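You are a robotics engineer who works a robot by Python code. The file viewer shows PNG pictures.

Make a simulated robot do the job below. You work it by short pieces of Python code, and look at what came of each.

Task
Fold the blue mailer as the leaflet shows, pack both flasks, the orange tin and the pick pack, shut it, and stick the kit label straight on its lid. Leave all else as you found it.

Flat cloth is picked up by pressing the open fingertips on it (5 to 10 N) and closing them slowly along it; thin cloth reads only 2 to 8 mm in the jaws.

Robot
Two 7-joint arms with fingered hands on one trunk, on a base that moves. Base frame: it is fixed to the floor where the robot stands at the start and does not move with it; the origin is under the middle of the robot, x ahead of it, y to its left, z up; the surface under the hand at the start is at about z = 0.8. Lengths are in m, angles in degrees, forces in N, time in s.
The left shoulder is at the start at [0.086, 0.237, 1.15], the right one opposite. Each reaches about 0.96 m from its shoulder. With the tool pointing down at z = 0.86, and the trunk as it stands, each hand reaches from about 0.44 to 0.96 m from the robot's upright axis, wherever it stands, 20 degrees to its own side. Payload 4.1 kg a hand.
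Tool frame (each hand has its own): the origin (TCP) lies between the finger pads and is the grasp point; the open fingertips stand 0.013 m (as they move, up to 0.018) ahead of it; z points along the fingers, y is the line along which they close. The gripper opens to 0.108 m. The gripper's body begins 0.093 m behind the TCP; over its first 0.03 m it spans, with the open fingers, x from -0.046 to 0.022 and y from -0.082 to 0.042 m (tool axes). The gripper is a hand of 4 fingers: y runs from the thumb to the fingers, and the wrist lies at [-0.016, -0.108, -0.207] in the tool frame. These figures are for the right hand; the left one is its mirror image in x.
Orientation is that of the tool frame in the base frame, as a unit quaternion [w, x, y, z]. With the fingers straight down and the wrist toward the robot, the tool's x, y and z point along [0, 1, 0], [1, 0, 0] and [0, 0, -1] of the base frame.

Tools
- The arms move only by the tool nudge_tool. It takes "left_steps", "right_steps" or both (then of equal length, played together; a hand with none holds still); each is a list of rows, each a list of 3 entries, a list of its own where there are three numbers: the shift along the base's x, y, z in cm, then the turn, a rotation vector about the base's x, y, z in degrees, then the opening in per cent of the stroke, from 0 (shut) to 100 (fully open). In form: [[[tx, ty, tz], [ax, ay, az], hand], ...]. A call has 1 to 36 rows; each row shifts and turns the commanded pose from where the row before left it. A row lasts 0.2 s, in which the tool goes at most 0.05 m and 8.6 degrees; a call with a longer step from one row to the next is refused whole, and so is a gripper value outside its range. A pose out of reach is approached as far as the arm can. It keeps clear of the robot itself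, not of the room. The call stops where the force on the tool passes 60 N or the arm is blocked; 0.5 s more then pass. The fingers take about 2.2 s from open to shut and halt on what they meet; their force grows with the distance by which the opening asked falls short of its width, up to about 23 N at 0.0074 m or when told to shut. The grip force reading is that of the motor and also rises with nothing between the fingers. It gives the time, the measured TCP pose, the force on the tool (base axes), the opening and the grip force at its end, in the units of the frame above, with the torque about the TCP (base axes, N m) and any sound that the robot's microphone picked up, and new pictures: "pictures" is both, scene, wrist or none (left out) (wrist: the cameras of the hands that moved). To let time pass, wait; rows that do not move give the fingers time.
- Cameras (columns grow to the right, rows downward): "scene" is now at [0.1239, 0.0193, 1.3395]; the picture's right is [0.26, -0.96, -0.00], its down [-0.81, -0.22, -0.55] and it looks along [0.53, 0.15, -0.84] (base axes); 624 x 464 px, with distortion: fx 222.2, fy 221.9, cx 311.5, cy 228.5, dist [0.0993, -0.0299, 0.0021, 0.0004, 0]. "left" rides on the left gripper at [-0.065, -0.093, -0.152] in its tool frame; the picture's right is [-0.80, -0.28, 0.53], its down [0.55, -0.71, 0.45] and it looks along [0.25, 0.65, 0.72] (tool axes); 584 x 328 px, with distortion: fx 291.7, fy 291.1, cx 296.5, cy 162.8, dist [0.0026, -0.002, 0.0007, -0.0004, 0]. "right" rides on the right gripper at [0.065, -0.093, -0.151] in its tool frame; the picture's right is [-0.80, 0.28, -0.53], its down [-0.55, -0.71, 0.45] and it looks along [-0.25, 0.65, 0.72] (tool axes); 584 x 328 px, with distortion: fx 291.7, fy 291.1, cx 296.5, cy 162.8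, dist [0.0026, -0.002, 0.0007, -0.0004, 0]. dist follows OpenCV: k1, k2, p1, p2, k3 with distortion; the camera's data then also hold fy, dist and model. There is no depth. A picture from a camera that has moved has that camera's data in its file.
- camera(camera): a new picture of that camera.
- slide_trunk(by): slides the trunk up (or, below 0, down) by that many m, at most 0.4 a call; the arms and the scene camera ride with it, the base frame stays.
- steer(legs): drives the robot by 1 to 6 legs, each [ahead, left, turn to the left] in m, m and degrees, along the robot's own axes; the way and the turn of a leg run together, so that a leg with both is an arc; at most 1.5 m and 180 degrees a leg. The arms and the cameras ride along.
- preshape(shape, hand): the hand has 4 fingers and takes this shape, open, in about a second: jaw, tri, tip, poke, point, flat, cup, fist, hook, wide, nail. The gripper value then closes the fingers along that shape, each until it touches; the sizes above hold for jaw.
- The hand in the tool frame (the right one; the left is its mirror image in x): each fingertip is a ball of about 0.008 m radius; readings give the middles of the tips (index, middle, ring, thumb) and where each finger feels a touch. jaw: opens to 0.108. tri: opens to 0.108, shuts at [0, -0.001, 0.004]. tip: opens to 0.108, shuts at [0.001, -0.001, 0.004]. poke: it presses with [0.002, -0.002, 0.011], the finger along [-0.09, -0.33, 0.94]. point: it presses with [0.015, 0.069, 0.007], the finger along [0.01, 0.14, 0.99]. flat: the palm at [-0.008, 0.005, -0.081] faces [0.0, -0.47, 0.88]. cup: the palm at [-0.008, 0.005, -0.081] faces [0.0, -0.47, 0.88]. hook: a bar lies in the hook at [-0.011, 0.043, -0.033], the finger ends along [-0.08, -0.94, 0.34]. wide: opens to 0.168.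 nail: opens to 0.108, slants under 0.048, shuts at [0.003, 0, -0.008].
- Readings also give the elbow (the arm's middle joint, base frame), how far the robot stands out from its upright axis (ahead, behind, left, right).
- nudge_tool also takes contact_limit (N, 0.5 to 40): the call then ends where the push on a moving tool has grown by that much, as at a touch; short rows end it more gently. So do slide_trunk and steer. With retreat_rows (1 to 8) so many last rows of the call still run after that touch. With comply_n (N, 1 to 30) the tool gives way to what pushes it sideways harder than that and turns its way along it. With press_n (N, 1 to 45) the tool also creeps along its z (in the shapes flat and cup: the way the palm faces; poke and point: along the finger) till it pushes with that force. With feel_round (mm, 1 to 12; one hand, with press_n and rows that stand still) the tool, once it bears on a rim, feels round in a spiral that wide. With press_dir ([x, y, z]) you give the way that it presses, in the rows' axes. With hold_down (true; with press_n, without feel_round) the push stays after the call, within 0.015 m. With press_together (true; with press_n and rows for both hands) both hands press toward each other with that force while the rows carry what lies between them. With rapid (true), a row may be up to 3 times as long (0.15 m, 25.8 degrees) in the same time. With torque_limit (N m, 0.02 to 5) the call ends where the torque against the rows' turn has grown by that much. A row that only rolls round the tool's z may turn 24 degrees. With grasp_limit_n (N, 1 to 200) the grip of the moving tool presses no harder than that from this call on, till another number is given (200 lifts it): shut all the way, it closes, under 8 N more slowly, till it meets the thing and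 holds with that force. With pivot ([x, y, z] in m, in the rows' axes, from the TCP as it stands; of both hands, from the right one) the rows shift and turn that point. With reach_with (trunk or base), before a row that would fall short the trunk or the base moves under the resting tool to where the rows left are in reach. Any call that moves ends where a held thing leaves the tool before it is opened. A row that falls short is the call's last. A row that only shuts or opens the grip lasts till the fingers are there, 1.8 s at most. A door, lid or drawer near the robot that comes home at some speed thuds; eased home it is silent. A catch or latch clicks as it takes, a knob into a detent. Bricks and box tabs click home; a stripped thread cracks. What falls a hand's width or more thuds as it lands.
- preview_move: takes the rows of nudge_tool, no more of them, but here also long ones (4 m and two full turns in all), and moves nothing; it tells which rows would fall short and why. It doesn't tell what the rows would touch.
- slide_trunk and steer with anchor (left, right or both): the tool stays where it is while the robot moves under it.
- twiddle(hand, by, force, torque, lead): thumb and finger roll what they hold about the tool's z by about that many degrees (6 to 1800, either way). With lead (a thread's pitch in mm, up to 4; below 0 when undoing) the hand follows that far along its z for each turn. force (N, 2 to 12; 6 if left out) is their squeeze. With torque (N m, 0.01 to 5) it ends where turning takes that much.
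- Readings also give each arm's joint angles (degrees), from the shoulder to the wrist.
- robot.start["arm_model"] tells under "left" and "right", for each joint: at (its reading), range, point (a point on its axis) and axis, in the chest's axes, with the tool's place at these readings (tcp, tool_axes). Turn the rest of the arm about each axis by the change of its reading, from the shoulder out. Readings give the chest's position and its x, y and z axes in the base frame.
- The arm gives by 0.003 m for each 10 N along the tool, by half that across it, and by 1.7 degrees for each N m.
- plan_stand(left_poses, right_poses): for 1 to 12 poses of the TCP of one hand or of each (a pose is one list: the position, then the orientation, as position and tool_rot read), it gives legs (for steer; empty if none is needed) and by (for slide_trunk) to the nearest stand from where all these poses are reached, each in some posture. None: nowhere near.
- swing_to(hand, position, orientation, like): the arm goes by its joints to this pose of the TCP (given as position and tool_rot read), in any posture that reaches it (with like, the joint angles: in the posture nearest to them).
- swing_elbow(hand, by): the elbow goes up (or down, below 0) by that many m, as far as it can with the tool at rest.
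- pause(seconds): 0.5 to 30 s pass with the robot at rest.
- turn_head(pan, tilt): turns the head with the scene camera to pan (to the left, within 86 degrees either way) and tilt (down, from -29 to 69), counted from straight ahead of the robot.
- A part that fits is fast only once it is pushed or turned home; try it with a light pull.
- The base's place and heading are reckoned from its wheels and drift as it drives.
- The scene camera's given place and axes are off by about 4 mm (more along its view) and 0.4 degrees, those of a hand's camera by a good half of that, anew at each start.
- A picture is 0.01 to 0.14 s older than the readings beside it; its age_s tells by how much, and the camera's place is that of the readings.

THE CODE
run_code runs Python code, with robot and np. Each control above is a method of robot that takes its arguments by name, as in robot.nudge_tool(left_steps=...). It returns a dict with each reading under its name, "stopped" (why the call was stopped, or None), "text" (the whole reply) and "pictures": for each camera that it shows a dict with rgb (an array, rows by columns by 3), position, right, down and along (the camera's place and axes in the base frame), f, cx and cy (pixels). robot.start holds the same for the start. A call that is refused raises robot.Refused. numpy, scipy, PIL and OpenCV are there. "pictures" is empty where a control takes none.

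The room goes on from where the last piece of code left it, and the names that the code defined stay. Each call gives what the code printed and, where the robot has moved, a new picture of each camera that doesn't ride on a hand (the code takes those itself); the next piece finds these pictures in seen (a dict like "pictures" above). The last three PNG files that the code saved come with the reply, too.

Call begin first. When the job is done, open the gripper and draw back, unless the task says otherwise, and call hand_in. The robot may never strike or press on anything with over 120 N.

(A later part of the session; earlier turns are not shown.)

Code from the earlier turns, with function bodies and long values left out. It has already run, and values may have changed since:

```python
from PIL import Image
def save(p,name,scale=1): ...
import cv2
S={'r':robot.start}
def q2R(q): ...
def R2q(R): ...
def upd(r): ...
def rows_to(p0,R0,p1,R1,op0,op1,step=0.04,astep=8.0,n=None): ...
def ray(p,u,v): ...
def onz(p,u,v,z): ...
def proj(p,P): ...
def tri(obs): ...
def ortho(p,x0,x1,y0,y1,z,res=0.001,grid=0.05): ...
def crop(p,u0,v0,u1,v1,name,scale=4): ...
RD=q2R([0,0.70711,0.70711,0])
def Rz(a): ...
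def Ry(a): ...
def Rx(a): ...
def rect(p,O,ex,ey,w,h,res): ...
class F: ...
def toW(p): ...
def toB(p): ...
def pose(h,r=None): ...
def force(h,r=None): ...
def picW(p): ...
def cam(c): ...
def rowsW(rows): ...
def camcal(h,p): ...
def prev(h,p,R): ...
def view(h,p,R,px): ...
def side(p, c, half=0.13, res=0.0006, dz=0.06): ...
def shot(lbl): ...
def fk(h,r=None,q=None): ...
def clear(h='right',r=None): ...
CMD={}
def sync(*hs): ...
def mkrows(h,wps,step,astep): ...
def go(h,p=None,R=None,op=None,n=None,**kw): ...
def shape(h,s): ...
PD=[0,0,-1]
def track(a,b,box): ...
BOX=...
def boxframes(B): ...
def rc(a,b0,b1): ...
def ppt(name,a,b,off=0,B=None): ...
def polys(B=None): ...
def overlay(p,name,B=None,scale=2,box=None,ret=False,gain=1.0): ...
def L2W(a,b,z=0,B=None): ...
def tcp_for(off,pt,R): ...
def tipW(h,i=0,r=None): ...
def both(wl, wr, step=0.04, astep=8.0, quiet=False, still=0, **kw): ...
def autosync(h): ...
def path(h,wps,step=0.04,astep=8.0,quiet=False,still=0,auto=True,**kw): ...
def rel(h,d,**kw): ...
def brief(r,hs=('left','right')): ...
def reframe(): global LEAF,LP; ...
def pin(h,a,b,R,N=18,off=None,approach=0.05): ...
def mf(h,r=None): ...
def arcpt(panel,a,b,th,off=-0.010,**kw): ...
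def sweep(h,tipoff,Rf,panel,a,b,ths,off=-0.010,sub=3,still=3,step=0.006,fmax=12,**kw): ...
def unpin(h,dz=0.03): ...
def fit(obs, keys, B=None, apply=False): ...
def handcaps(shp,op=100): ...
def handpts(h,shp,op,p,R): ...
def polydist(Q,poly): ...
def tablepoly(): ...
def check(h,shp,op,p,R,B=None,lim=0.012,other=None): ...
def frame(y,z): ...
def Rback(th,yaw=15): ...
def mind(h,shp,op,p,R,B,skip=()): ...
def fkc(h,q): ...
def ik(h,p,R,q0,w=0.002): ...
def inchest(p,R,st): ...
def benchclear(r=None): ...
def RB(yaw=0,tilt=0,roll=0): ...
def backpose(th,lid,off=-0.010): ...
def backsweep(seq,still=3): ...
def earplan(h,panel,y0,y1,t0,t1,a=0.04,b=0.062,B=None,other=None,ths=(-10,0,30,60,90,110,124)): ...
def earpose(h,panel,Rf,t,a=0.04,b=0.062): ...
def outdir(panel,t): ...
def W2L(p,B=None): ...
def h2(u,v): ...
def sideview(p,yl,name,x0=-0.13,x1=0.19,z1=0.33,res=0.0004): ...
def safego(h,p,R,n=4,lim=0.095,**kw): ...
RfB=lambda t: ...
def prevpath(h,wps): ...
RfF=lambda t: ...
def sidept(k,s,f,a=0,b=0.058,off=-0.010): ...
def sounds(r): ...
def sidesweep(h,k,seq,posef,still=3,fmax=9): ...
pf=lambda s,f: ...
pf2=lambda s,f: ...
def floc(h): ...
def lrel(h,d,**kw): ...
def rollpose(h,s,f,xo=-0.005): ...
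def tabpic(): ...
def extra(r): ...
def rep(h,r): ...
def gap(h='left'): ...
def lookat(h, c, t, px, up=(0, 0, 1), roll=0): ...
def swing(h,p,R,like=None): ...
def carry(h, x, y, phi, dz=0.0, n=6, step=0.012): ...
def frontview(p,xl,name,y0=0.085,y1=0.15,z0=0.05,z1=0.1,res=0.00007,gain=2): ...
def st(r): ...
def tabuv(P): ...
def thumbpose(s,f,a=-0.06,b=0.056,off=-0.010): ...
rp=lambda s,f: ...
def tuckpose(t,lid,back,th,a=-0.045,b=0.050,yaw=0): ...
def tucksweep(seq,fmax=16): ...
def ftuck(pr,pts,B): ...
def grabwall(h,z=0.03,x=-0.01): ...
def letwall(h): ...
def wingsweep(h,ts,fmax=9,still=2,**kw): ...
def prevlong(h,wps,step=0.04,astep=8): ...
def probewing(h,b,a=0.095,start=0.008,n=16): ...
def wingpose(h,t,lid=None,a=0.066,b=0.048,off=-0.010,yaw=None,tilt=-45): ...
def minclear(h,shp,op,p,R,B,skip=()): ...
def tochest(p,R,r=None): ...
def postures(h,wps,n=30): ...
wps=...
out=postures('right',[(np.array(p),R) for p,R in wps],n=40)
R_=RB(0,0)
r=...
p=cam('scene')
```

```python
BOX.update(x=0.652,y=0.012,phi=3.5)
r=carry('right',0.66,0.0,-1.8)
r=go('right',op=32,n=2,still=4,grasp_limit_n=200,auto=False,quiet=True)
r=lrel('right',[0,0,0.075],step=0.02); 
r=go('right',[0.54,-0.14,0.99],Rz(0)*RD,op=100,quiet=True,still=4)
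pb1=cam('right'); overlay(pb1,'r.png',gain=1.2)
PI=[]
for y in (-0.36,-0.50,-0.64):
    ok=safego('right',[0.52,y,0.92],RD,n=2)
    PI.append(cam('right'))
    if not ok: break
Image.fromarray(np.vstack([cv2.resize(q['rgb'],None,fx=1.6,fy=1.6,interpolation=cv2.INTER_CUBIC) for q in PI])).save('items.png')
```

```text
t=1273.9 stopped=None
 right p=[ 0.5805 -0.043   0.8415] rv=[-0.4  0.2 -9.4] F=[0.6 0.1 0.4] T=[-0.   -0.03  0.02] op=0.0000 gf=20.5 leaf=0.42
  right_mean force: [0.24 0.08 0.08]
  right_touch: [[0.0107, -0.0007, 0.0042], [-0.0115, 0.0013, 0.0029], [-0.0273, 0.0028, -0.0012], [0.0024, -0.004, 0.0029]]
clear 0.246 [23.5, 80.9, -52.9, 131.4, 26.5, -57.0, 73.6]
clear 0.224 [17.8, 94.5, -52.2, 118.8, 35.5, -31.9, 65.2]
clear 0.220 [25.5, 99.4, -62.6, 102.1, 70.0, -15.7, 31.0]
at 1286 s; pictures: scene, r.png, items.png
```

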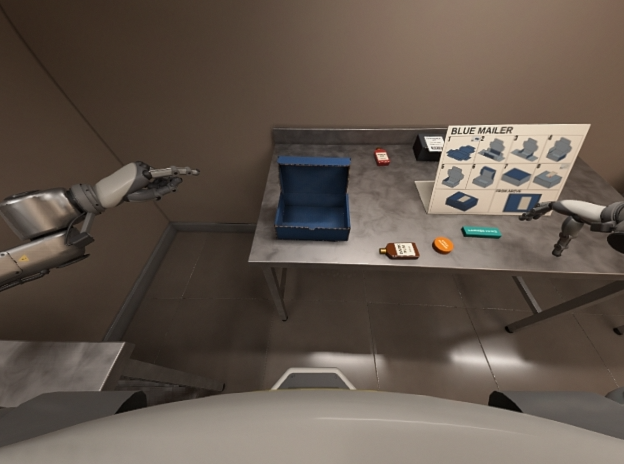

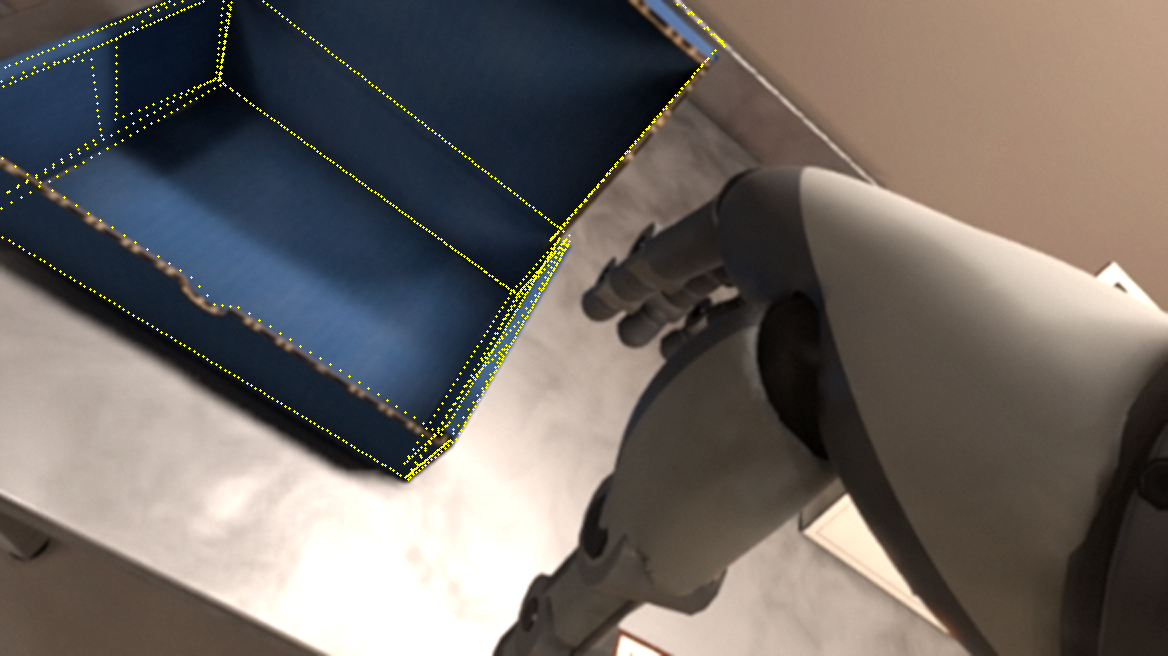

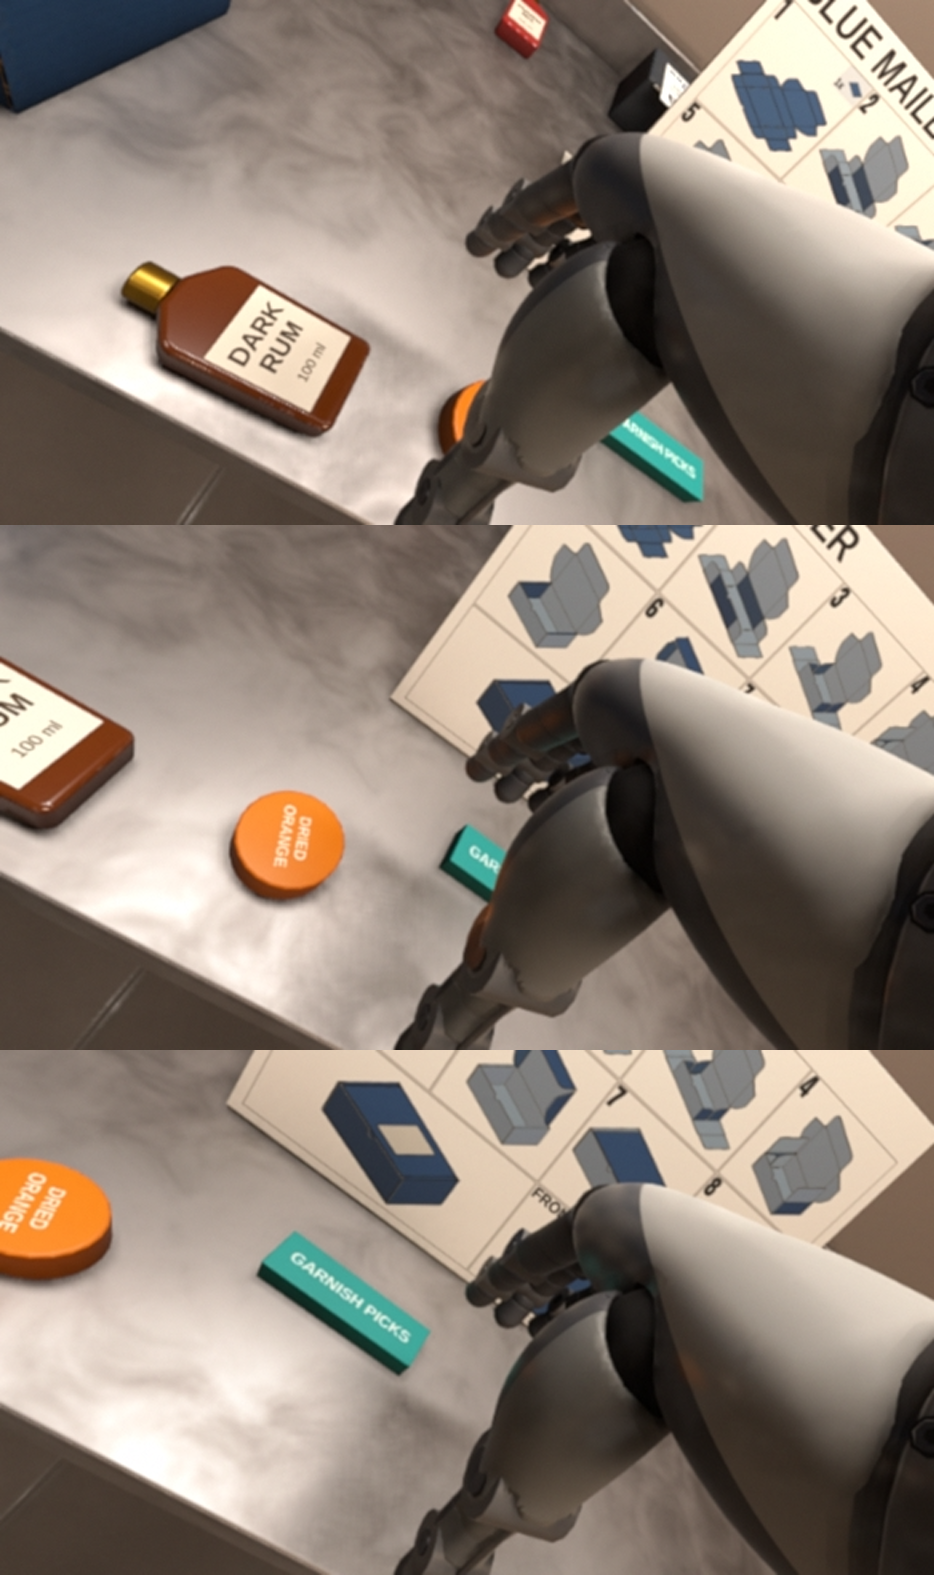

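```python
s=1.6
def px(i,u,v): return (PI[i],(u+0.5)/s-0.5,(v-525*i+0.5)/s-0.5)
print('rum label corner',tri([px(0,350,337),px(1,103,721)]), tri([px(0,309,414),px(1,19,791)]))
print('picks top corners',tri([px(1,468,826),px(2,294,1232)]),tri([px(1,449,858),px(2,261,1263)]),tri([px(0,703,462),px(2,430,1328)]))
print('picks bottom',onz(*px(2,258,1274),0.8),onz(*px(2,403,1374),0.8))
print('tin',tri([px(1,290,840),px(2,37,1205)]))
a=ortho(PI[0],0.47,0.61,-0.38,-0.20,0.827,res=0.0003,grid=0.02)
b=ortho(PI[1],0.49,0.63,-0.50,-0.38,0.818,res=0.0003,grid=0.02)
c=ortho(PI[2],0.54,0.68,-0.67,-0.51,0.817,res=0.0003,grid=0.02)
h=min(a.shape[0],b.shape[0],c.shape[0]); Image.fromarray(np.hstack([a[:h],b[:h],c[:h]])).save('o.png')
```

```text
rum label corner (array([ 0.5487, -0.3278,  0.8205]), [0.0005, 0.0005]) (array([ 0.5019, -0.3292,  0.8192]), [0.0005, 0.0005])
picks top corners (array([ 0.6199, -0.5276,  0.8192]), [0.0004, 0.0004]) (array([ 0.591 , -0.5247,  0.8149]), [0.0012, 0.0012]) (array([ 0.6163, -0.6341,  0.817 ]), [0.0004, 0.0004])
picks bottom [ 0.5914 -0.525   0.8   ] [ 0.5852 -0.6352  0.8   ]
tin (array([ 0.5457, -0.4339,  0.8196]), [0.0012, 0.0012])
at 1286 s; pictures: o.png
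```

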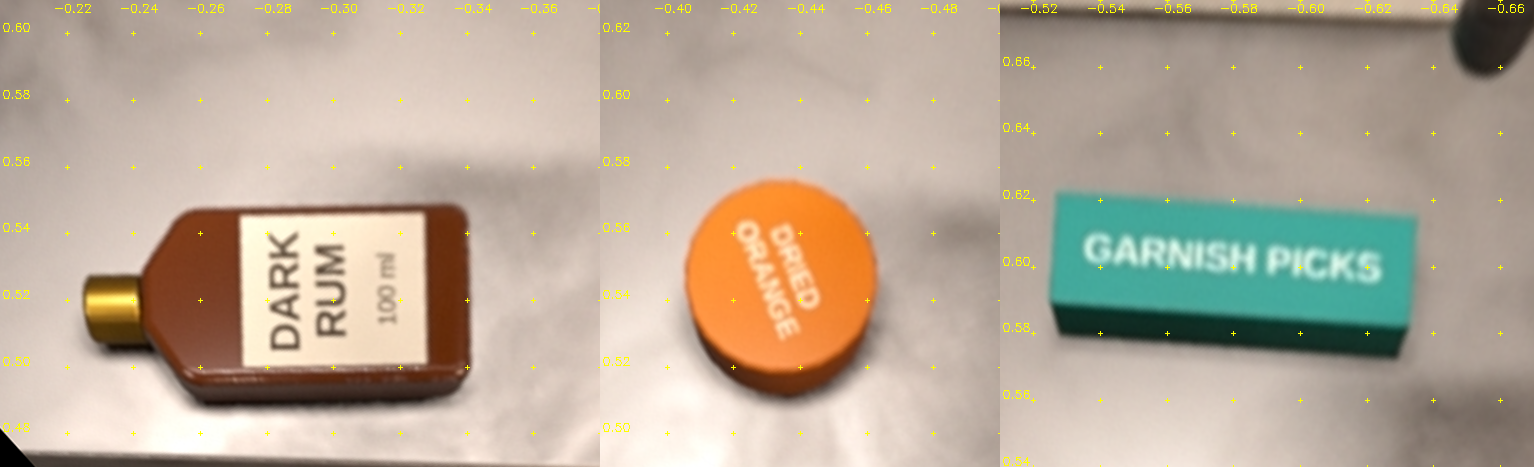

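```python
obs=[(pb1,(436,441),'front',-0.122,0.0745),(pb1,(409,483),'base',-0.124,-0.0815),(pb1,(561,232),'lid',-0.114,0.0),(pb1,(208,305),'front',0.0,0.0635),(pb1,(219,80),'base',0.1155,0.080),(pb1,(722,46),'lid',-0.114,0.157)]
o=fit(obs,['x','y','phi','lid','front'],apply=False)
BOX.update(x=o['x'],y=o['y'],phi=o['phi'])
for op in (52,60):
  for x in (-0.03,-0.02,-0.01,0.0,0.01,0.02,0.03):
    print(op,x,[ (round(m[0]*1000),m[1]) for m in [minclear('right','jaw',op,L2W(x,0.02,z),RB(0),BOX,skip=('base',)) for z in (0.017,0.06,0.11,0.14)]])
```

```text
{'x': 0.6589, 'y': 0.0012, 'phi': -2.2376, 'lid': 4.2518, 'front': 87.805} res mm [3.7 3.6 2.6 0.7 4.8 1.3]
52 -0.03 [(-4, 'front/thumb0'), (5, 'front/thumb1'), (26, 'front/thumb2'), (18, 'tuck/palm')]
52 -0.02 [(6, 'front/thumb0'), (15, 'front/thumb1'), (32, 'front/thumb2'), (10, 'tuck/palm')]
52 -0.01 [(16, 'front/thumb0'), (25, 'front/thumb1'), (33, 'tuck/palm'), (5, 'tuck/palm')]
52 0.0 [(21, 'back/mid0'), (23, 'lid/mid0'), (24, 'lid/mid0'), (1, 'tuck/palm')]
52 0.01 [(11, 'back/mid0'), (13, 'lid/mid0'), (14, 'lid/mid0'), (-3, 'tuck/palm')]
52 0.02 [(1, 'back/mid0'), (3, 'lid/mid0'), (4, 'lid/mid0'), (-6, 'tuck/palm')]
52 0.03 [(-9, 'back/mid0'), (-7, 'lid/mid0'), (-6, 'lid/mid0'), (-10, 'tuck/palm')]
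60 -0.03 [(-5, 'front/thumb0'), (2, 'front/thumb1'), (24, 'front/thumb2'), (18, 'tuck/palm')]
60 -0.02 [(5, 'front/thumb0'), (12, 'front/thumb1'), (29, 'front/thumb2'), (10, 'tuck/palm')]
60 -0.01 [(15, 'front/thumb0'), (22, 'front/thumb1'), (31, 'lid/mid0'), (5, 'tuck/palm')]
60 0.0 [(19, 'back/mid0'), (21, 'lid/mid0'), (21, 'lid/mid0'), (1, 'tuck/palm')]
60 0.01 [(9, 'back/mid0'), (11, 'lid/mid0'), (11, 'lid/mid0'), (-3, 'tuck/palm')]
60 0.02 [(-1, 'back/mid0'), (1, 'lid/mid0'), (1, 'lid/mid0'), (-6, 'tuck/palm')]
60 0.03 [(-11, 'back/mid0'), (-9, 'lid/mid0'), (-9, 'lid/mid0'), (-10, 'tuck/palm')]
at 1286 s; pictures: none, as the robot has not moved
```

```python
def pick(h,xy,yaw,w,z=0.8155,N=18,lift=0.10):
    R_=Rz(yaw)*RD; op=min(100,(w+0.022)/0.108*100)
    go(h,[xy[0],xy[1],0.885],R_,op=op,quiet=True,still=2)
    r=go(h,[xy[0],xy[1],z+0.012],R_,quiet=True,step=0.015,contact_limit=4)
    if r['stopped']: rep(h,r); return False
    r=go(h,[xy[0],xy[1],z],R_,quiet=True,step=0.004,contact_limit=3); print('down',pose(h)[0],np.round(mf(h),1),r['stopped'])
    r=go(h,op=0,n=1,still=4,grasp_limit_n=N,auto=False,quiet=True); print('grip',r[h+'_opening'],r[h+'_grip_force'],r.get(h+'_touch'),np.round(mf(h),1))
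    r=rel(h,[0,0,0.02],step=0.007,auto=False,quiet=True,still=4); print('lift',r[h+'_opening'],np.round(mf(h),2),r[h+'_torque'],r['stopped'])
    return True
safego('right',[0.525,-0.30,0.92],RD,n=2)
ok=pick('right',(0.526,-0.289),0.8,0.054)
pr=cam('right'); save(pr,'r.png',2)
```

```text
clear 0.270 [28.7, 72.1, -55.9, 133.8, 24.1, -68.4, 76.0]
down [ 0.5265 -0.2903  0.8148] [-0.7  0.6  0. ] None
grip 0.0484 17.7 [[0.0089, 0.0266, 0.0037], [-0.0089, 0.0256, 0.0044], [-0.0271, 0.0256, 0.0], [-0.0023, -0.0298, 0.0031]] [-0.  -0.   0.1]
lift 0.0482 [ 0.05 -0.24 -1.33] [-0.01, -0.01, 0.0] None
at 1299 s; pictures: scene, r.png
```

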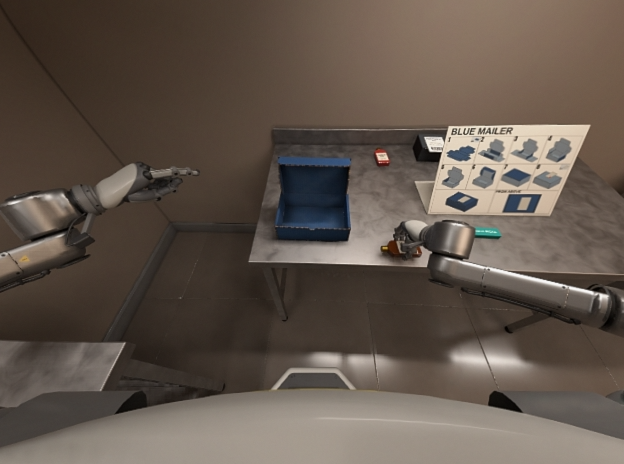

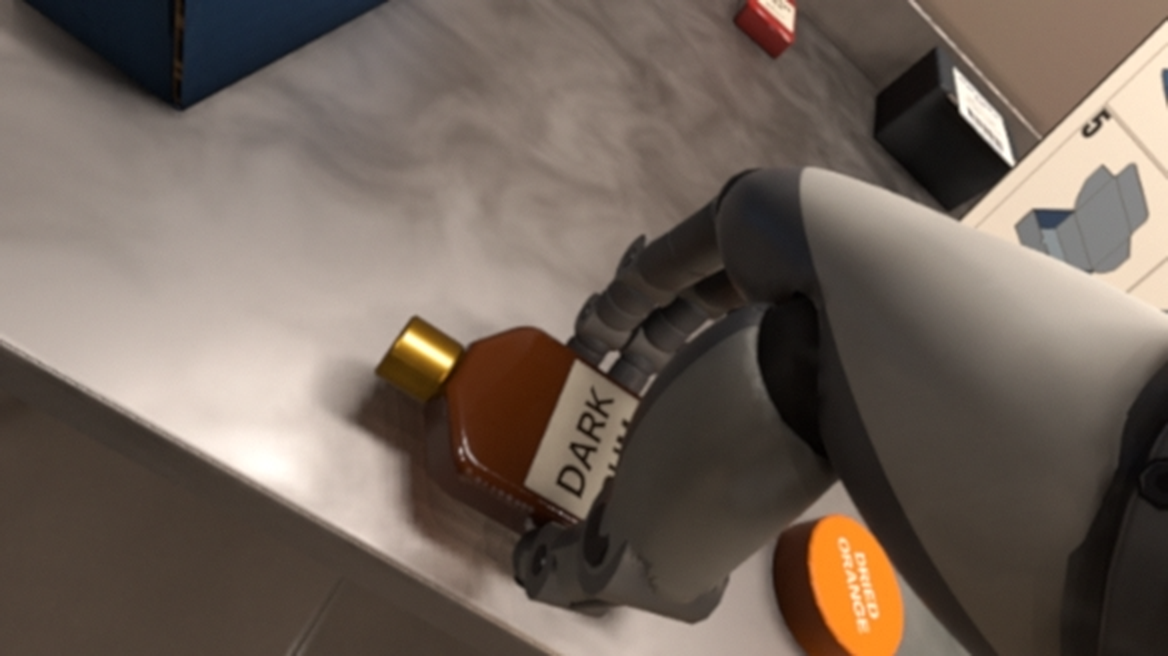

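```python
def place(h,x,y,z=0.0175,opn=60,yaw=0,via=True):
    R_=RB(yaw)
    wps=[(L2W(-0.09,-0.14,0.118),R_)] if via else []
    wps+=[(L2W(-0.06,y,0.115),R_),(L2W(min(x,-0.005),y,0.108),R_),(L2W(x,y,0.09),R_),(L2W(x,y,z+0.012),R_)]
    r=path(h,wps,step=0.02,quiet=True,auto=False); rep(h,r)
    if r['stopped']: return False
    r=go(h,L2W(x,y,z-0.004),R_,quiet=True,step=0.002,contact_limit=2.0,auto=False); rep(h,r)
    r=go(h,op=opn,n=1,still=3,auto=False,quiet=True); rep(h,r); print(r.get(h+'_touch'))
    return True
rel('right',[0,0,0.085],step=0.02,auto=False,quiet=True)
ok=place('right',0.007,0.026,opn=60)
pr=cam('right'); overlay(pr,'r.png',gain=1.4)
```

```text
t=1301.9 stopped=stopped in row 5 (right hand): the held thing left the tool; the commanded pose is now the measured one
 right p=[ 0.5416 -0.226   0.9206] rv=[-0.1  0.4 -0.6] F=[-0.4 -0.1 -0.1] T=[-0.   -0.01 -0.01] op=0.0204 gf=0.0 leaf=0.31
  heard: thud
p [-0.1083 -0.2316  0.1206] F [-0.4 -0.1 -0.1] op 0.0204 gf 0.0 ['heard: thud'] stopped in row 5 (right hand): the held thing left the tool; the commanded pose is now the measured one {'heard': 'thud', 'stopped in row 5 (right hand)': 'the held thing left the tool; the commanded pose is now the measured one'}
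at 1302 s; pictures: scene, r.png
```

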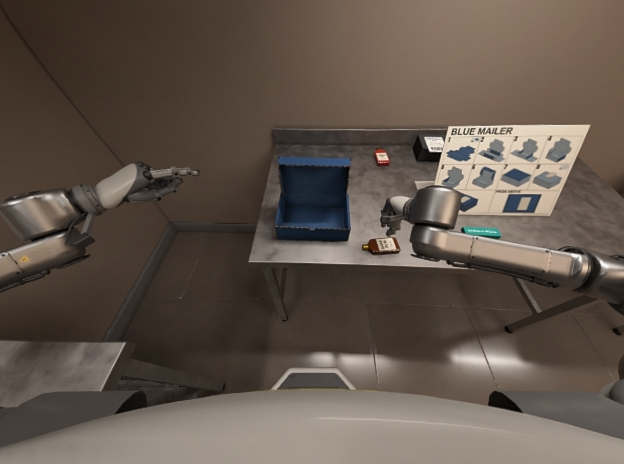

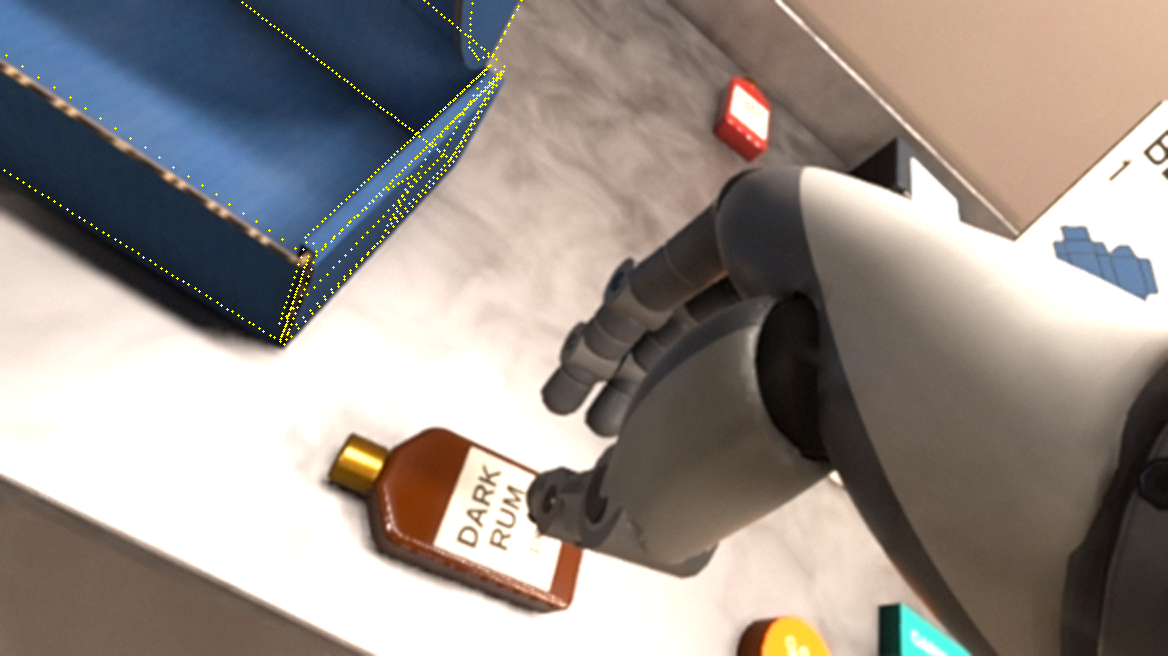

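```python
go('right',[0.52,-0.31,0.92],RD,op=100,quiet=True,still=5)
q=cam('right')
a=ortho(q,0.47,0.61,-0.32,-0.14,0.821,res=0.0002,grid=0.02); Image.fromarray(a).save('o.png')
crop(q,40,100,280,300,'c.png',4)
```

```text
at 1304 s; pictures: scene, o.png, c.png
```

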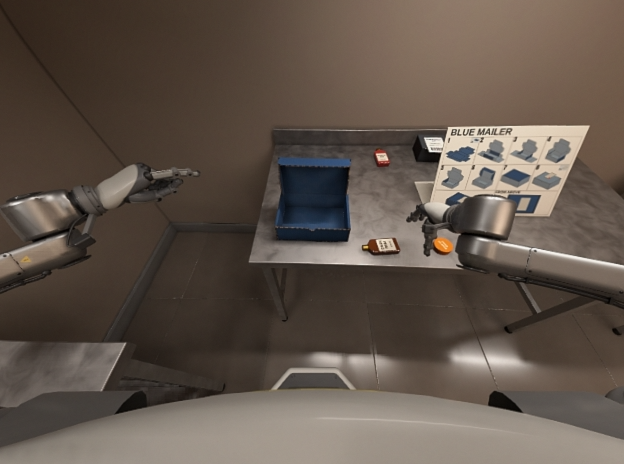

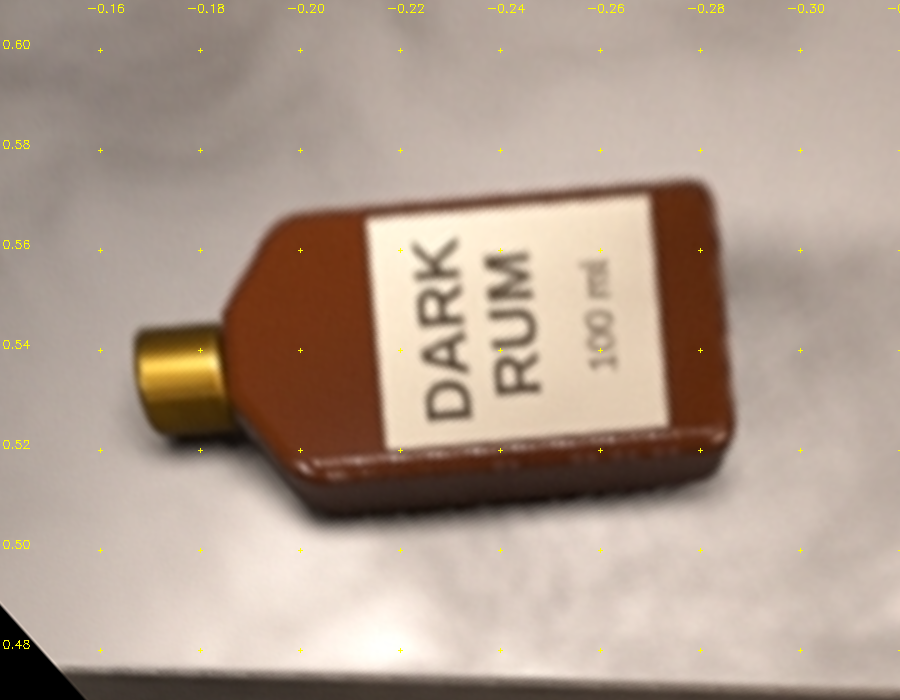

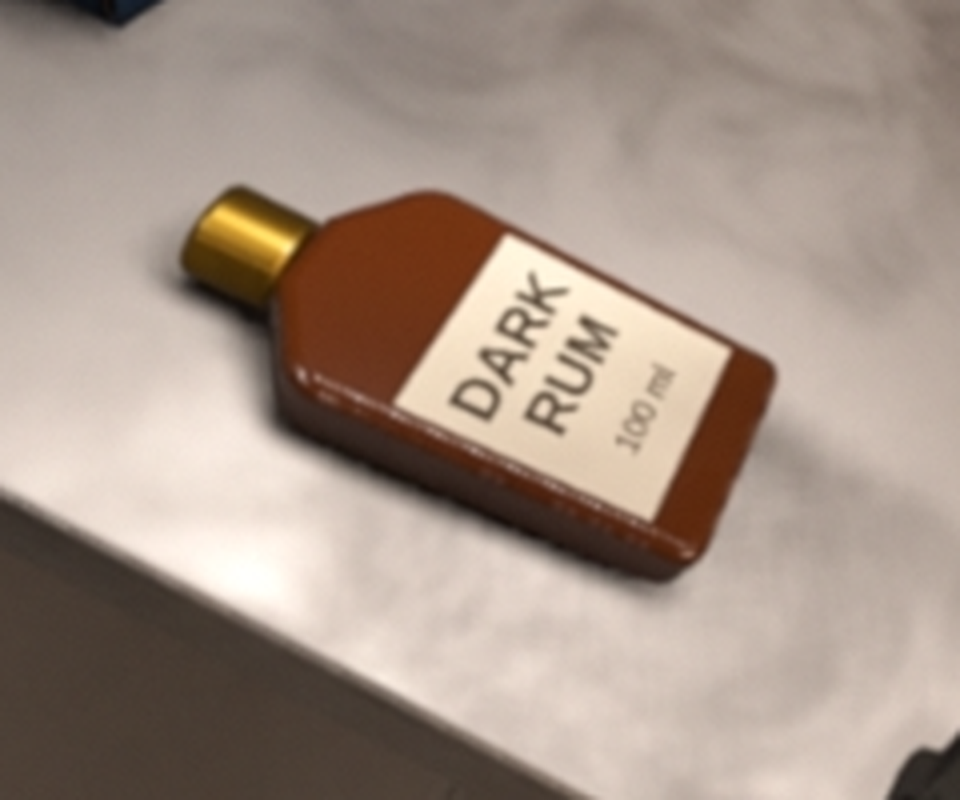

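```python
def grab(h,xy,yaw,w,z=0.8135,N=8,R_=None):
    R_=Rz(yaw)*RD if R_ is None else R_; op=min(100,(w+0.020)/0.108*100)
    go(h,[xy[0],xy[1],z+0.06],R_,op=op,quiet=True,still=2)
    r=go(h,[xy[0],xy[1],z+0.012],R_,quiet=True,step=0.015,contact_limit=4)
    if r['stopped']: rep(h,r); return False
    r=go(h,[xy[0],xy[1],z],R_,quiet=True,step=0.003,contact_limit=2); print('down',pose(h)[0],np.round(mf(h),1),bool(r['stopped']))
    r=go(h,op=0,n=1,still=3,grasp_limit_n=N,auto=False,quiet=True); show(h,r); return True
def show(h,r=None):
    r=r or S['r']; t=r.get(h+'_touch')
    print('t%.1f z%.4f op %.4f gf %.1f'%(r['time'],pose(h)[0][2],r[h+'_opening'],r[h+'_grip_force']),'F',np.round(mf(h),1),'touch',[None if x is None else (round(x[1]*1000,1),round(x[2]*1000,1)) for x in t] if t else None,'tips',[(round(x[1]*1000,1),round(x[2]*1000,1)) for x in r[h+'_fingertips']],r['stopped'] or '',r.get('heard') or '')
def side(q): return cv2.resize(q['rgb'][140:300,180:340],None,fx=2.5,fy=2.5,interpolation=cv2.INTER_CUBIC)
grab('right',(0.545,-0.232),4.6,0.054,N=8)
ims=[side(cam('right'))]
r=rel('right',[0,0,0.008],step=0.004,auto=False,quiet=True); show('right'); ims.append(side(cam('right')))
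for i in range(4):
    r=upd(robot.pause(seconds=2)); show('right')
    if i in(1,3): ims.append(side(cam('right')))
Image.fromarray(np.hstack(ims)).save('c.png')
```

```text
down [ 0.5442 -0.2323  0.8134] [0.7 0.  0.7] False
t1311.8 z0.8130 op 0.0509 gf 8.1 F [-0.  -0.   0.6] touch [(26.9, 5.4), (26.6, 4.3), (27.4, -0.2), (-28.9, 2.2)] tips [(32.6, 3.8), (33.0, 4.6), (33.5, -0.4), (-35.1, 3.1)]  
t1312.9 z0.8216 op 0.0507 gf 8.2 F [ 0.4 -0.7 -1.2] touch [(26.8, 4.4), (26.9, 4.4), (26.5, -0.1), (-29.0, 2.6)] tips [(32.6, 3.8), (33.0, 4.6), (33.5, -0.4), (-35.1, 3.1)]  
t1314.9 z0.8215 op 0.0507 gf 8.1 F [-0.  -0.1 -1.3] touch [(27.1, 4.3), (27.2, 3.7), (26.1, 0.1), (-28.8, 2.8)] tips [(32.6, 3.8), (33.0, 4.6), (33.5, -0.4), (-36.0, 3.0)]  
t1316.9 z0.8215 op 0.0508 gf 7.9 F [-0.   0.2 -1.1] touch [(27.0, 3.8), (26.6, 5.1), (27.2, 0.0), (-28.8, 3.4)] tips [(32.6, 3.8), (32.4, 5.0), (33.5, -0.4), (-34.8, 2.6)]  
t1318.9 z0.8215 op 0.0504 gf 8.0 F [ 0.   0.1 -1.1] touch [(27.0, 3.3), (27.1, 4.6), (26.5, 1.0), (-29.7, 3.6)] tips [(32.6, 3.8), (32.4, 5.0), (33.1, 0.7), (-36.1, 2.7)]  
t1320.9 z0.8215 op 0.0502 gf 7.8 F [-0.   0.1 -1.4] touch [(27.1, 4.1), (26.6, 5.5), (27.4, -0.4), (-29.1, 3.7)] tips [(32.6, 3.8), (32.4, 5.0), (32.7, 0.2), (-34.5, 2.8)]
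at 1321 s; pictures: scene, c.png
```

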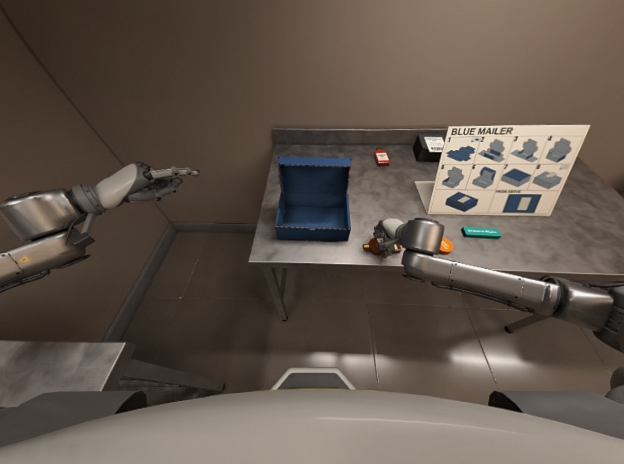

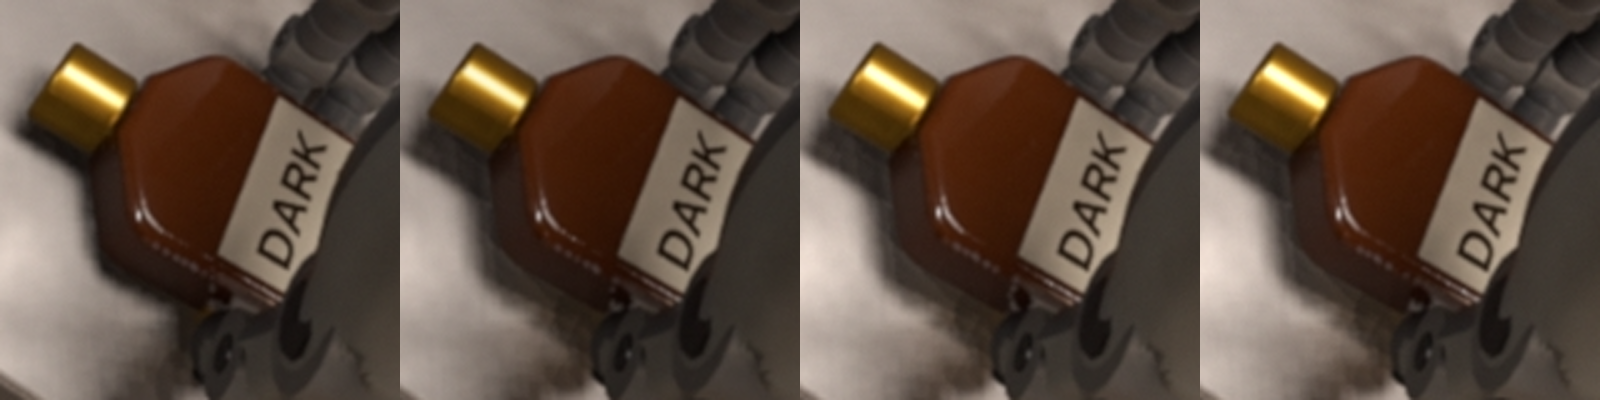

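```python
ims=[side(cam('right'))]
c=CMD['right'][0].copy()
for k in range(2):
    r=path('right',[(c+[0.03,0.03,0.0],None),(c+[0.0,-0.03,0.008],None),(c+[0.0,0.0,0.0],None),(c+[0.0,0.0,0.012],None),(c,None)],step=0.015,quiet=True,auto=False); show('right'); ims.append(side(cam('right')))
    if r['stopped']: break
Image.fromarray(np.hstack(ims)).save('c.png')
```

```text
t1324.0 z0.8215 op 0.0503 gf 7.9 F [-0.   0.2 -1. ] touch [(26.7, 3.9), (26.7, 5.9), (26.6, -0.7), (-29.6, 2.6)] tips [(32.6, 3.8), (32.4, 5.0), (32.7, 0.2), (-36.5, 2.5)]  
t1327.1 z0.8211 op 0.0503 gf 7.5 F [-0.3 -0.6 -1.7] touch [(26.0, 3.7), (26.9, 5.8), (26.8, 1.2), (-29.8, 3.3)] tips [(32.6, 3.8), (31.6, 4.7), (32.9, 0.3), (-36.5, 2.5)]
at 1327 s; pictures: scene, c.png
```

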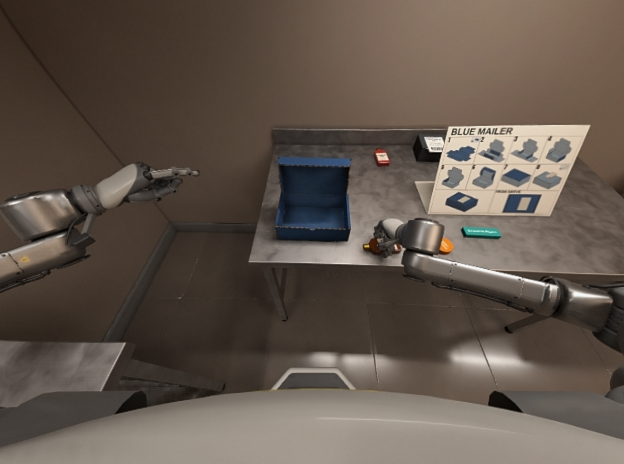

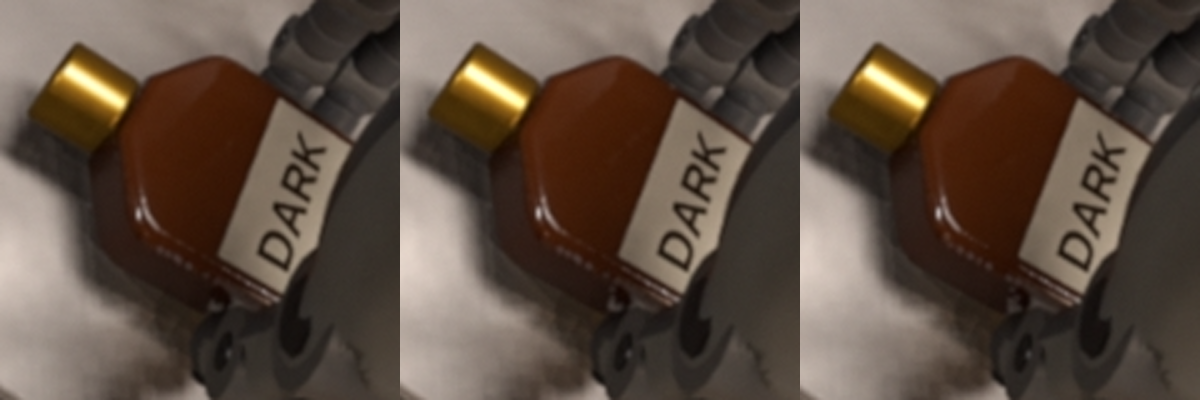

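```python
def place(h,x,y,z=0.016,opn=60,yaw=0,zc=0.105,step=0.012):
    R_=RB(yaw); c=CMD[h][0].copy()
    legs=[[(np.array([c[0],c[1],0.8+zc]),R_)],[(L2W(-0.07,-0.13,zc),R_),(L2W(-0.02,y,zc),R_)],[(L2W(x,y,0.088),R_),(L2W(x,y,z+0.010),R_)]]
    for w in legs:
        r=path(h,w,step=step,quiet=True,auto=False); show(h)
        if r['stopped']: return False
    r=go(h,L2W(x,y,z-0.004),R_,quiet=True,step=0.002,contact_limit=2.0,auto=False); show(h)
    r=go(h,op=opn,n=1,still=3,auto=False,quiet=True); show(h)
    return True
ok=place('right',0.007,0.026,opn=60)
pr=cam('right'); overlay(pr,'r.png',gain=1.4)
```

```text
t1329.0 z0.9046 op 0.0507 gf 7.7 F [ 0.1 -0.1 -2. ] touch [(26.6, 4.6), (27.2, 5.1), (26.5, 0.7), (-29.2, 2.7)] tips [(32.6, 3.8), (33.0, 4.6), (32.0, 0.7), (-36.5, 2.5)]  
t1334.4 z0.9033 op 0.0508 gf 7.6 F [ 0.6  0.3 -2. ] touch [(27.3, 3.8), (26.9, 5.4), (27.4, 0.1), (-29.2, 3.1)] tips [(32.6, 3.8), (31.6, 5.2), (33.3, 0.4), (-36.5, 2.5)]  
t1336.7 z0.8252 op 0.0506 gf 7.7 F [ 0.3  0.6 -1.6] touch [(27.3, 4.8), (27.3, 5.4), (27.3, 0.3), (-29.5, 3.3)] tips [(32.6, 3.8), (32.8, 5.2), (33.6, 0.0), (-35.0, 2.0)]  
t1338.7 z0.8166 op 0.0510 gf 8.2 F [ 0.6 -0.1  1.1] touch [(26.4, 4.4), (26.9, 4.4), (27.4, 1.2), (-30.4, 3.1)] tips [(32.6, 3.8), (31.2, 4.0), (33.1, 1.0), (-35.8, 2.9)] stopped in row 7 (right hand): the force on the tool changed by as much as was asked; the commanded pose now lies on the row's line, as far along as the tool got 
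t1340.4 z0.8168 op 0.0644 gf 0.0 F [ 0.3 -0.2  0.3] touch None tips [(39.1, 4.2), (40.9, 4.8), (40.8, 1.8), (-41.0, 3.1)]
at 1340 s; pictures: scene, r.png
```

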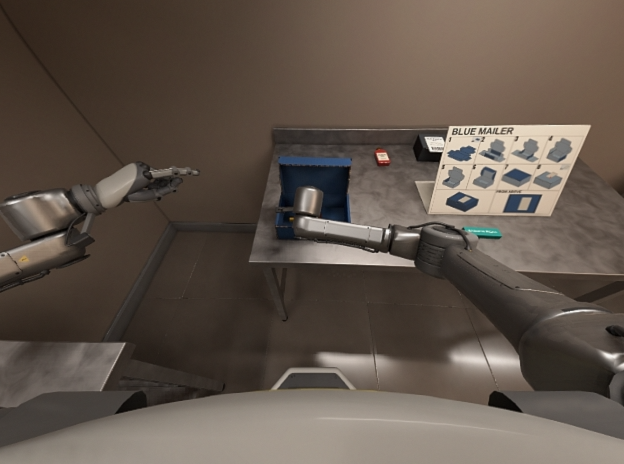

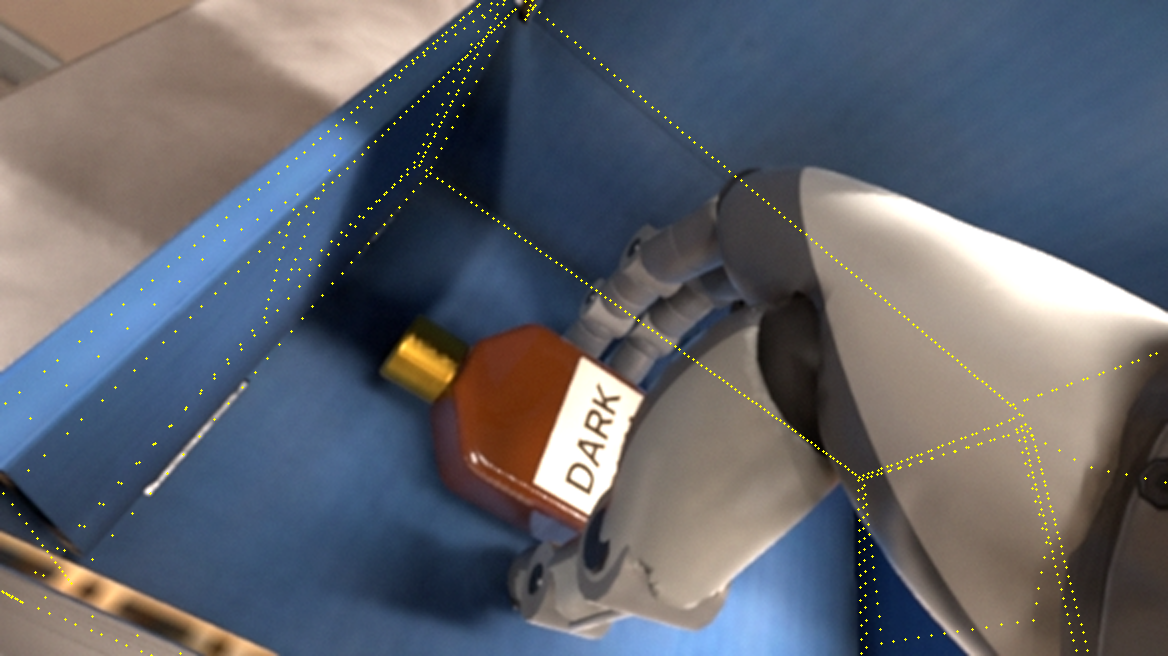

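```python
for yaw,tilt in [(0,0),(0,10),(0,18),(20,10),(35,5),(45,0)]:
    print(yaw,tilt,[[(round(m[0]*1000),m[1]) for m in [minclear('right','jaw',0,L2W(x,0.025,z),RB(yaw,tilt),BOX,skip=('base',))]][0] for x,z in [(-0.04,0.05),(-0.04,0.019),(-0.02,0.019),(0.006,0.019)]])
N_,P_,R_=handpts('right','jaw',0,L2W(0,0,0.019),RB(0,0))
for n in ['index2','index1','mid2','mid1','thumb2','thumb1','thumb0']:
    i=[k for k in range(len(N_)) if N_[k]==n]; print(n,[np.round(W2L(P_[k]),3).tolist() for k in (i[0],i[-1])],R_[i[0]])
```

```text
0 0 [(8, 'front/thumb0'), (-6, 'front/thumb0'), (14, 'front/thumb0'), (31, 'back/mid0')]
0 10 [(16, 'front/thumb1'), (3, 'front/thumb0'), (23, 'front/thumb0'), (17, 'lid/mid0')]
0 18 [(21, 'front/thumb1'), (11, 'front/thumb0'), (31, 'front/thumb0'), (5, 'lid/mid0')]
20 10 [(16, 'front/thumb1'), (4, 'front/thumb0'), (24, 'front/thumb0'), (11, 'lid/ring0')]
35 5 [(15, 'front/thumb0'), (2, 'front/thumb0'), (22, 'front/thumb0'), (14, 'lid/ring0')]
45 0 [(14, 'front/thumb0'), (2, 'front/thumb0'), (22, 'front/thumb0'), (20, 'lid/ring0')]
index2 [[0.012, 0.01, 0.03], [0.008, 0.009, 0.015]] 0.0085
index1 [[0.019, 0.011, 0.056], [0.012, 0.01, 0.03]] 0.01
mid2 [[0.02, -0.01, 0.031], [0.008, -0.01, 0.015]] 0.0085
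mid1 [[0.037, -0.01, 0.059], [0.02, -0.01, 0.031]] 0.01
thumb2 [[-0.016, 0.001, 0.035], [-0.009, 0.001, 0.016]] 0.009
thumb1 [[-0.032, 0.002, 0.069], [-0.016, 0.001, 0.035]] 0.011
thumb0 [[-0.032, 0.002, 0.126], [-0.032, 0.002, 0.069]] 0.017
at 1340 s; pictures: none, as the robot has not moved
```

```python
r=lrel('right',[0,0,0.03],step=0.01)
r=go('right',L2W(-0.006,0.026,0.048),RB(0),op=6,quiet=True,auto=False,still=6)
r=lrel('right',[0,0,-0.016],step=0.002,contact_limit=1.5); show('right')
r=go('right',n=3,press_n=3,press_dir=PD,auto=False,quiet=True); show('right')
r=lrel('right',[0.02,0,0],step=0.004,press_n=3,press_dir=PD); show('right'); print(W2L(pose('right')[0]))
pr=cam('right'); overlay(pr,'r.png',gain=1.4)
```

```text
t1345.2 z0.8410 op 0.0054 gf 0.0 F [-0.3 -1.   0.6] touch None tips [(10.6, 5.1), (10.3, 4.1), (11.4, 1.2), (-12.1, 3.2)] stopped in row 6 (right hand): the force on the tool changed by as much as was asked; the commanded pose now lies on the row's line, as far along as the tool got 
t1346.2 z0.8409 op 0.0054 gf 0.1 F [-0.2 -0.3  3.2] touch [(11.7, 13.0), None, None, (-15.9, 13.3)] tips [(10.6, 5.1), (10.3, 4.1), (11.4, 1.2), (-12.1, 3.2)]  
t1347.6 z0.8391 op 0.0074 gf 0.1 F [-0.9 -0.1  1.6] touch [(10.1, 12.6), (7.7, 12.9), None, (-13.6, 12.8)] tips [(8.8, 4.3), (10.0, 3.2), (11.4, 1.2), (-10.1, 2.1)]  
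[0.013  0.0262 0.0391]
at 1348 s; pictures: scene, r.png
```

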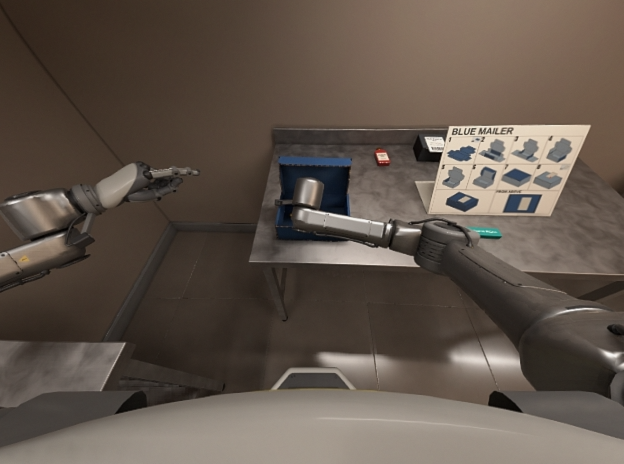

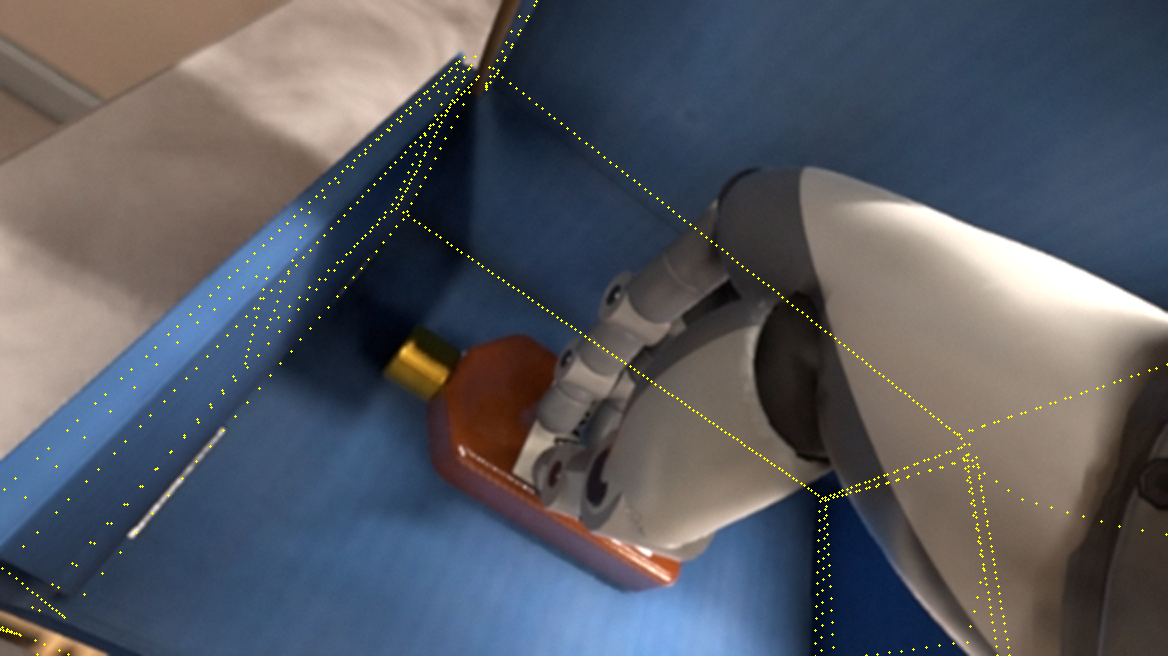

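```python
print(minclear('right','jaw',6,L2W(0.032,0.026,0.04),RB(0),BOX,skip=('base',)))
r=lrel('right',[0.019,0,0],step=0.004,press_n=3,press_dir=PD); show('right'); print(W2L(pose('right')[0]))
r=lrel('right',[0,0,0.012],step=0.006)
r=path('right',[(L2W(-0.01,0.02,0.08),RB(0)),(L2W(-0.05,0.0,0.115),RB(0)),(L2W(-0.09,-0.11,0.125),RB(0))],quiet=True,auto=False)
pr=cam('right'); overlay(pr,'r.png',gain=1.5)
def boxortho(p,z,name='o.png',gain=1.5,res=0.0003,lim=(0.11,0.15)):
    xs=np.arange(lim[0],-lim[0],-res); ys=np.arange(lim[1],-lim[1],-res); X,Y=np.meshgrid(xs,ys,indexing='ij')
    P=Rz(BOX['phi']).apply(np.stack([X.ravel(),Y.ravel(),np.zeros(X.size)],1))+[BOX['x'],BOX['y'],0.8+z]
    uv=proj(p,P).astype(np.float32); im=cv2.remap(np.clip(p['rgb']*gain,0,255).astype(np.uint8),uv[:,0].reshape(X.shape),uv[:,1].reshape(X.shape),cv2.INTER_CUBIC)
    for x in np.arange(-0.1,0.101,0.02):
        rr=int(round((lim[0]-x)/res)); cv2.putText(im,'%.2f'%x,(2,rr),0,0.4,(255,255,0),1)
        for y in np.arange(-0.14,0.141,0.02): cv2.drawMarker(im,(int(round((lim[1]-y)/res)),rr),(255,255,0),cv2.MARKER_CROSS,5,1)
    for y in np.arange(-0.14,0.141,0.02): cv2.putText(im,'%.2f'%y,(int(round((lim[1]-y)/res))-14,12),0,0.4,(255,255,0),1)
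    if name: Image.fromarray(im).save(name)
    return im
boxortho(pr,0.024);
```

```text
(np.float64(0.004955220452459324), 'lid/mid0')
t1349.1 z0.8406 op 0.0050 gf 0.1 F [-1.6  0.8  5.6] touch [None, None, None, (-16.9, 14.1)] tips [(11.7, 4.0), (11.0, 3.8), (11.4, 1.2), (-13.0, 4.0)]  
[0.0314 0.0274 0.0406]
at 1352 s; pictures: scene, r.png, o.png
```

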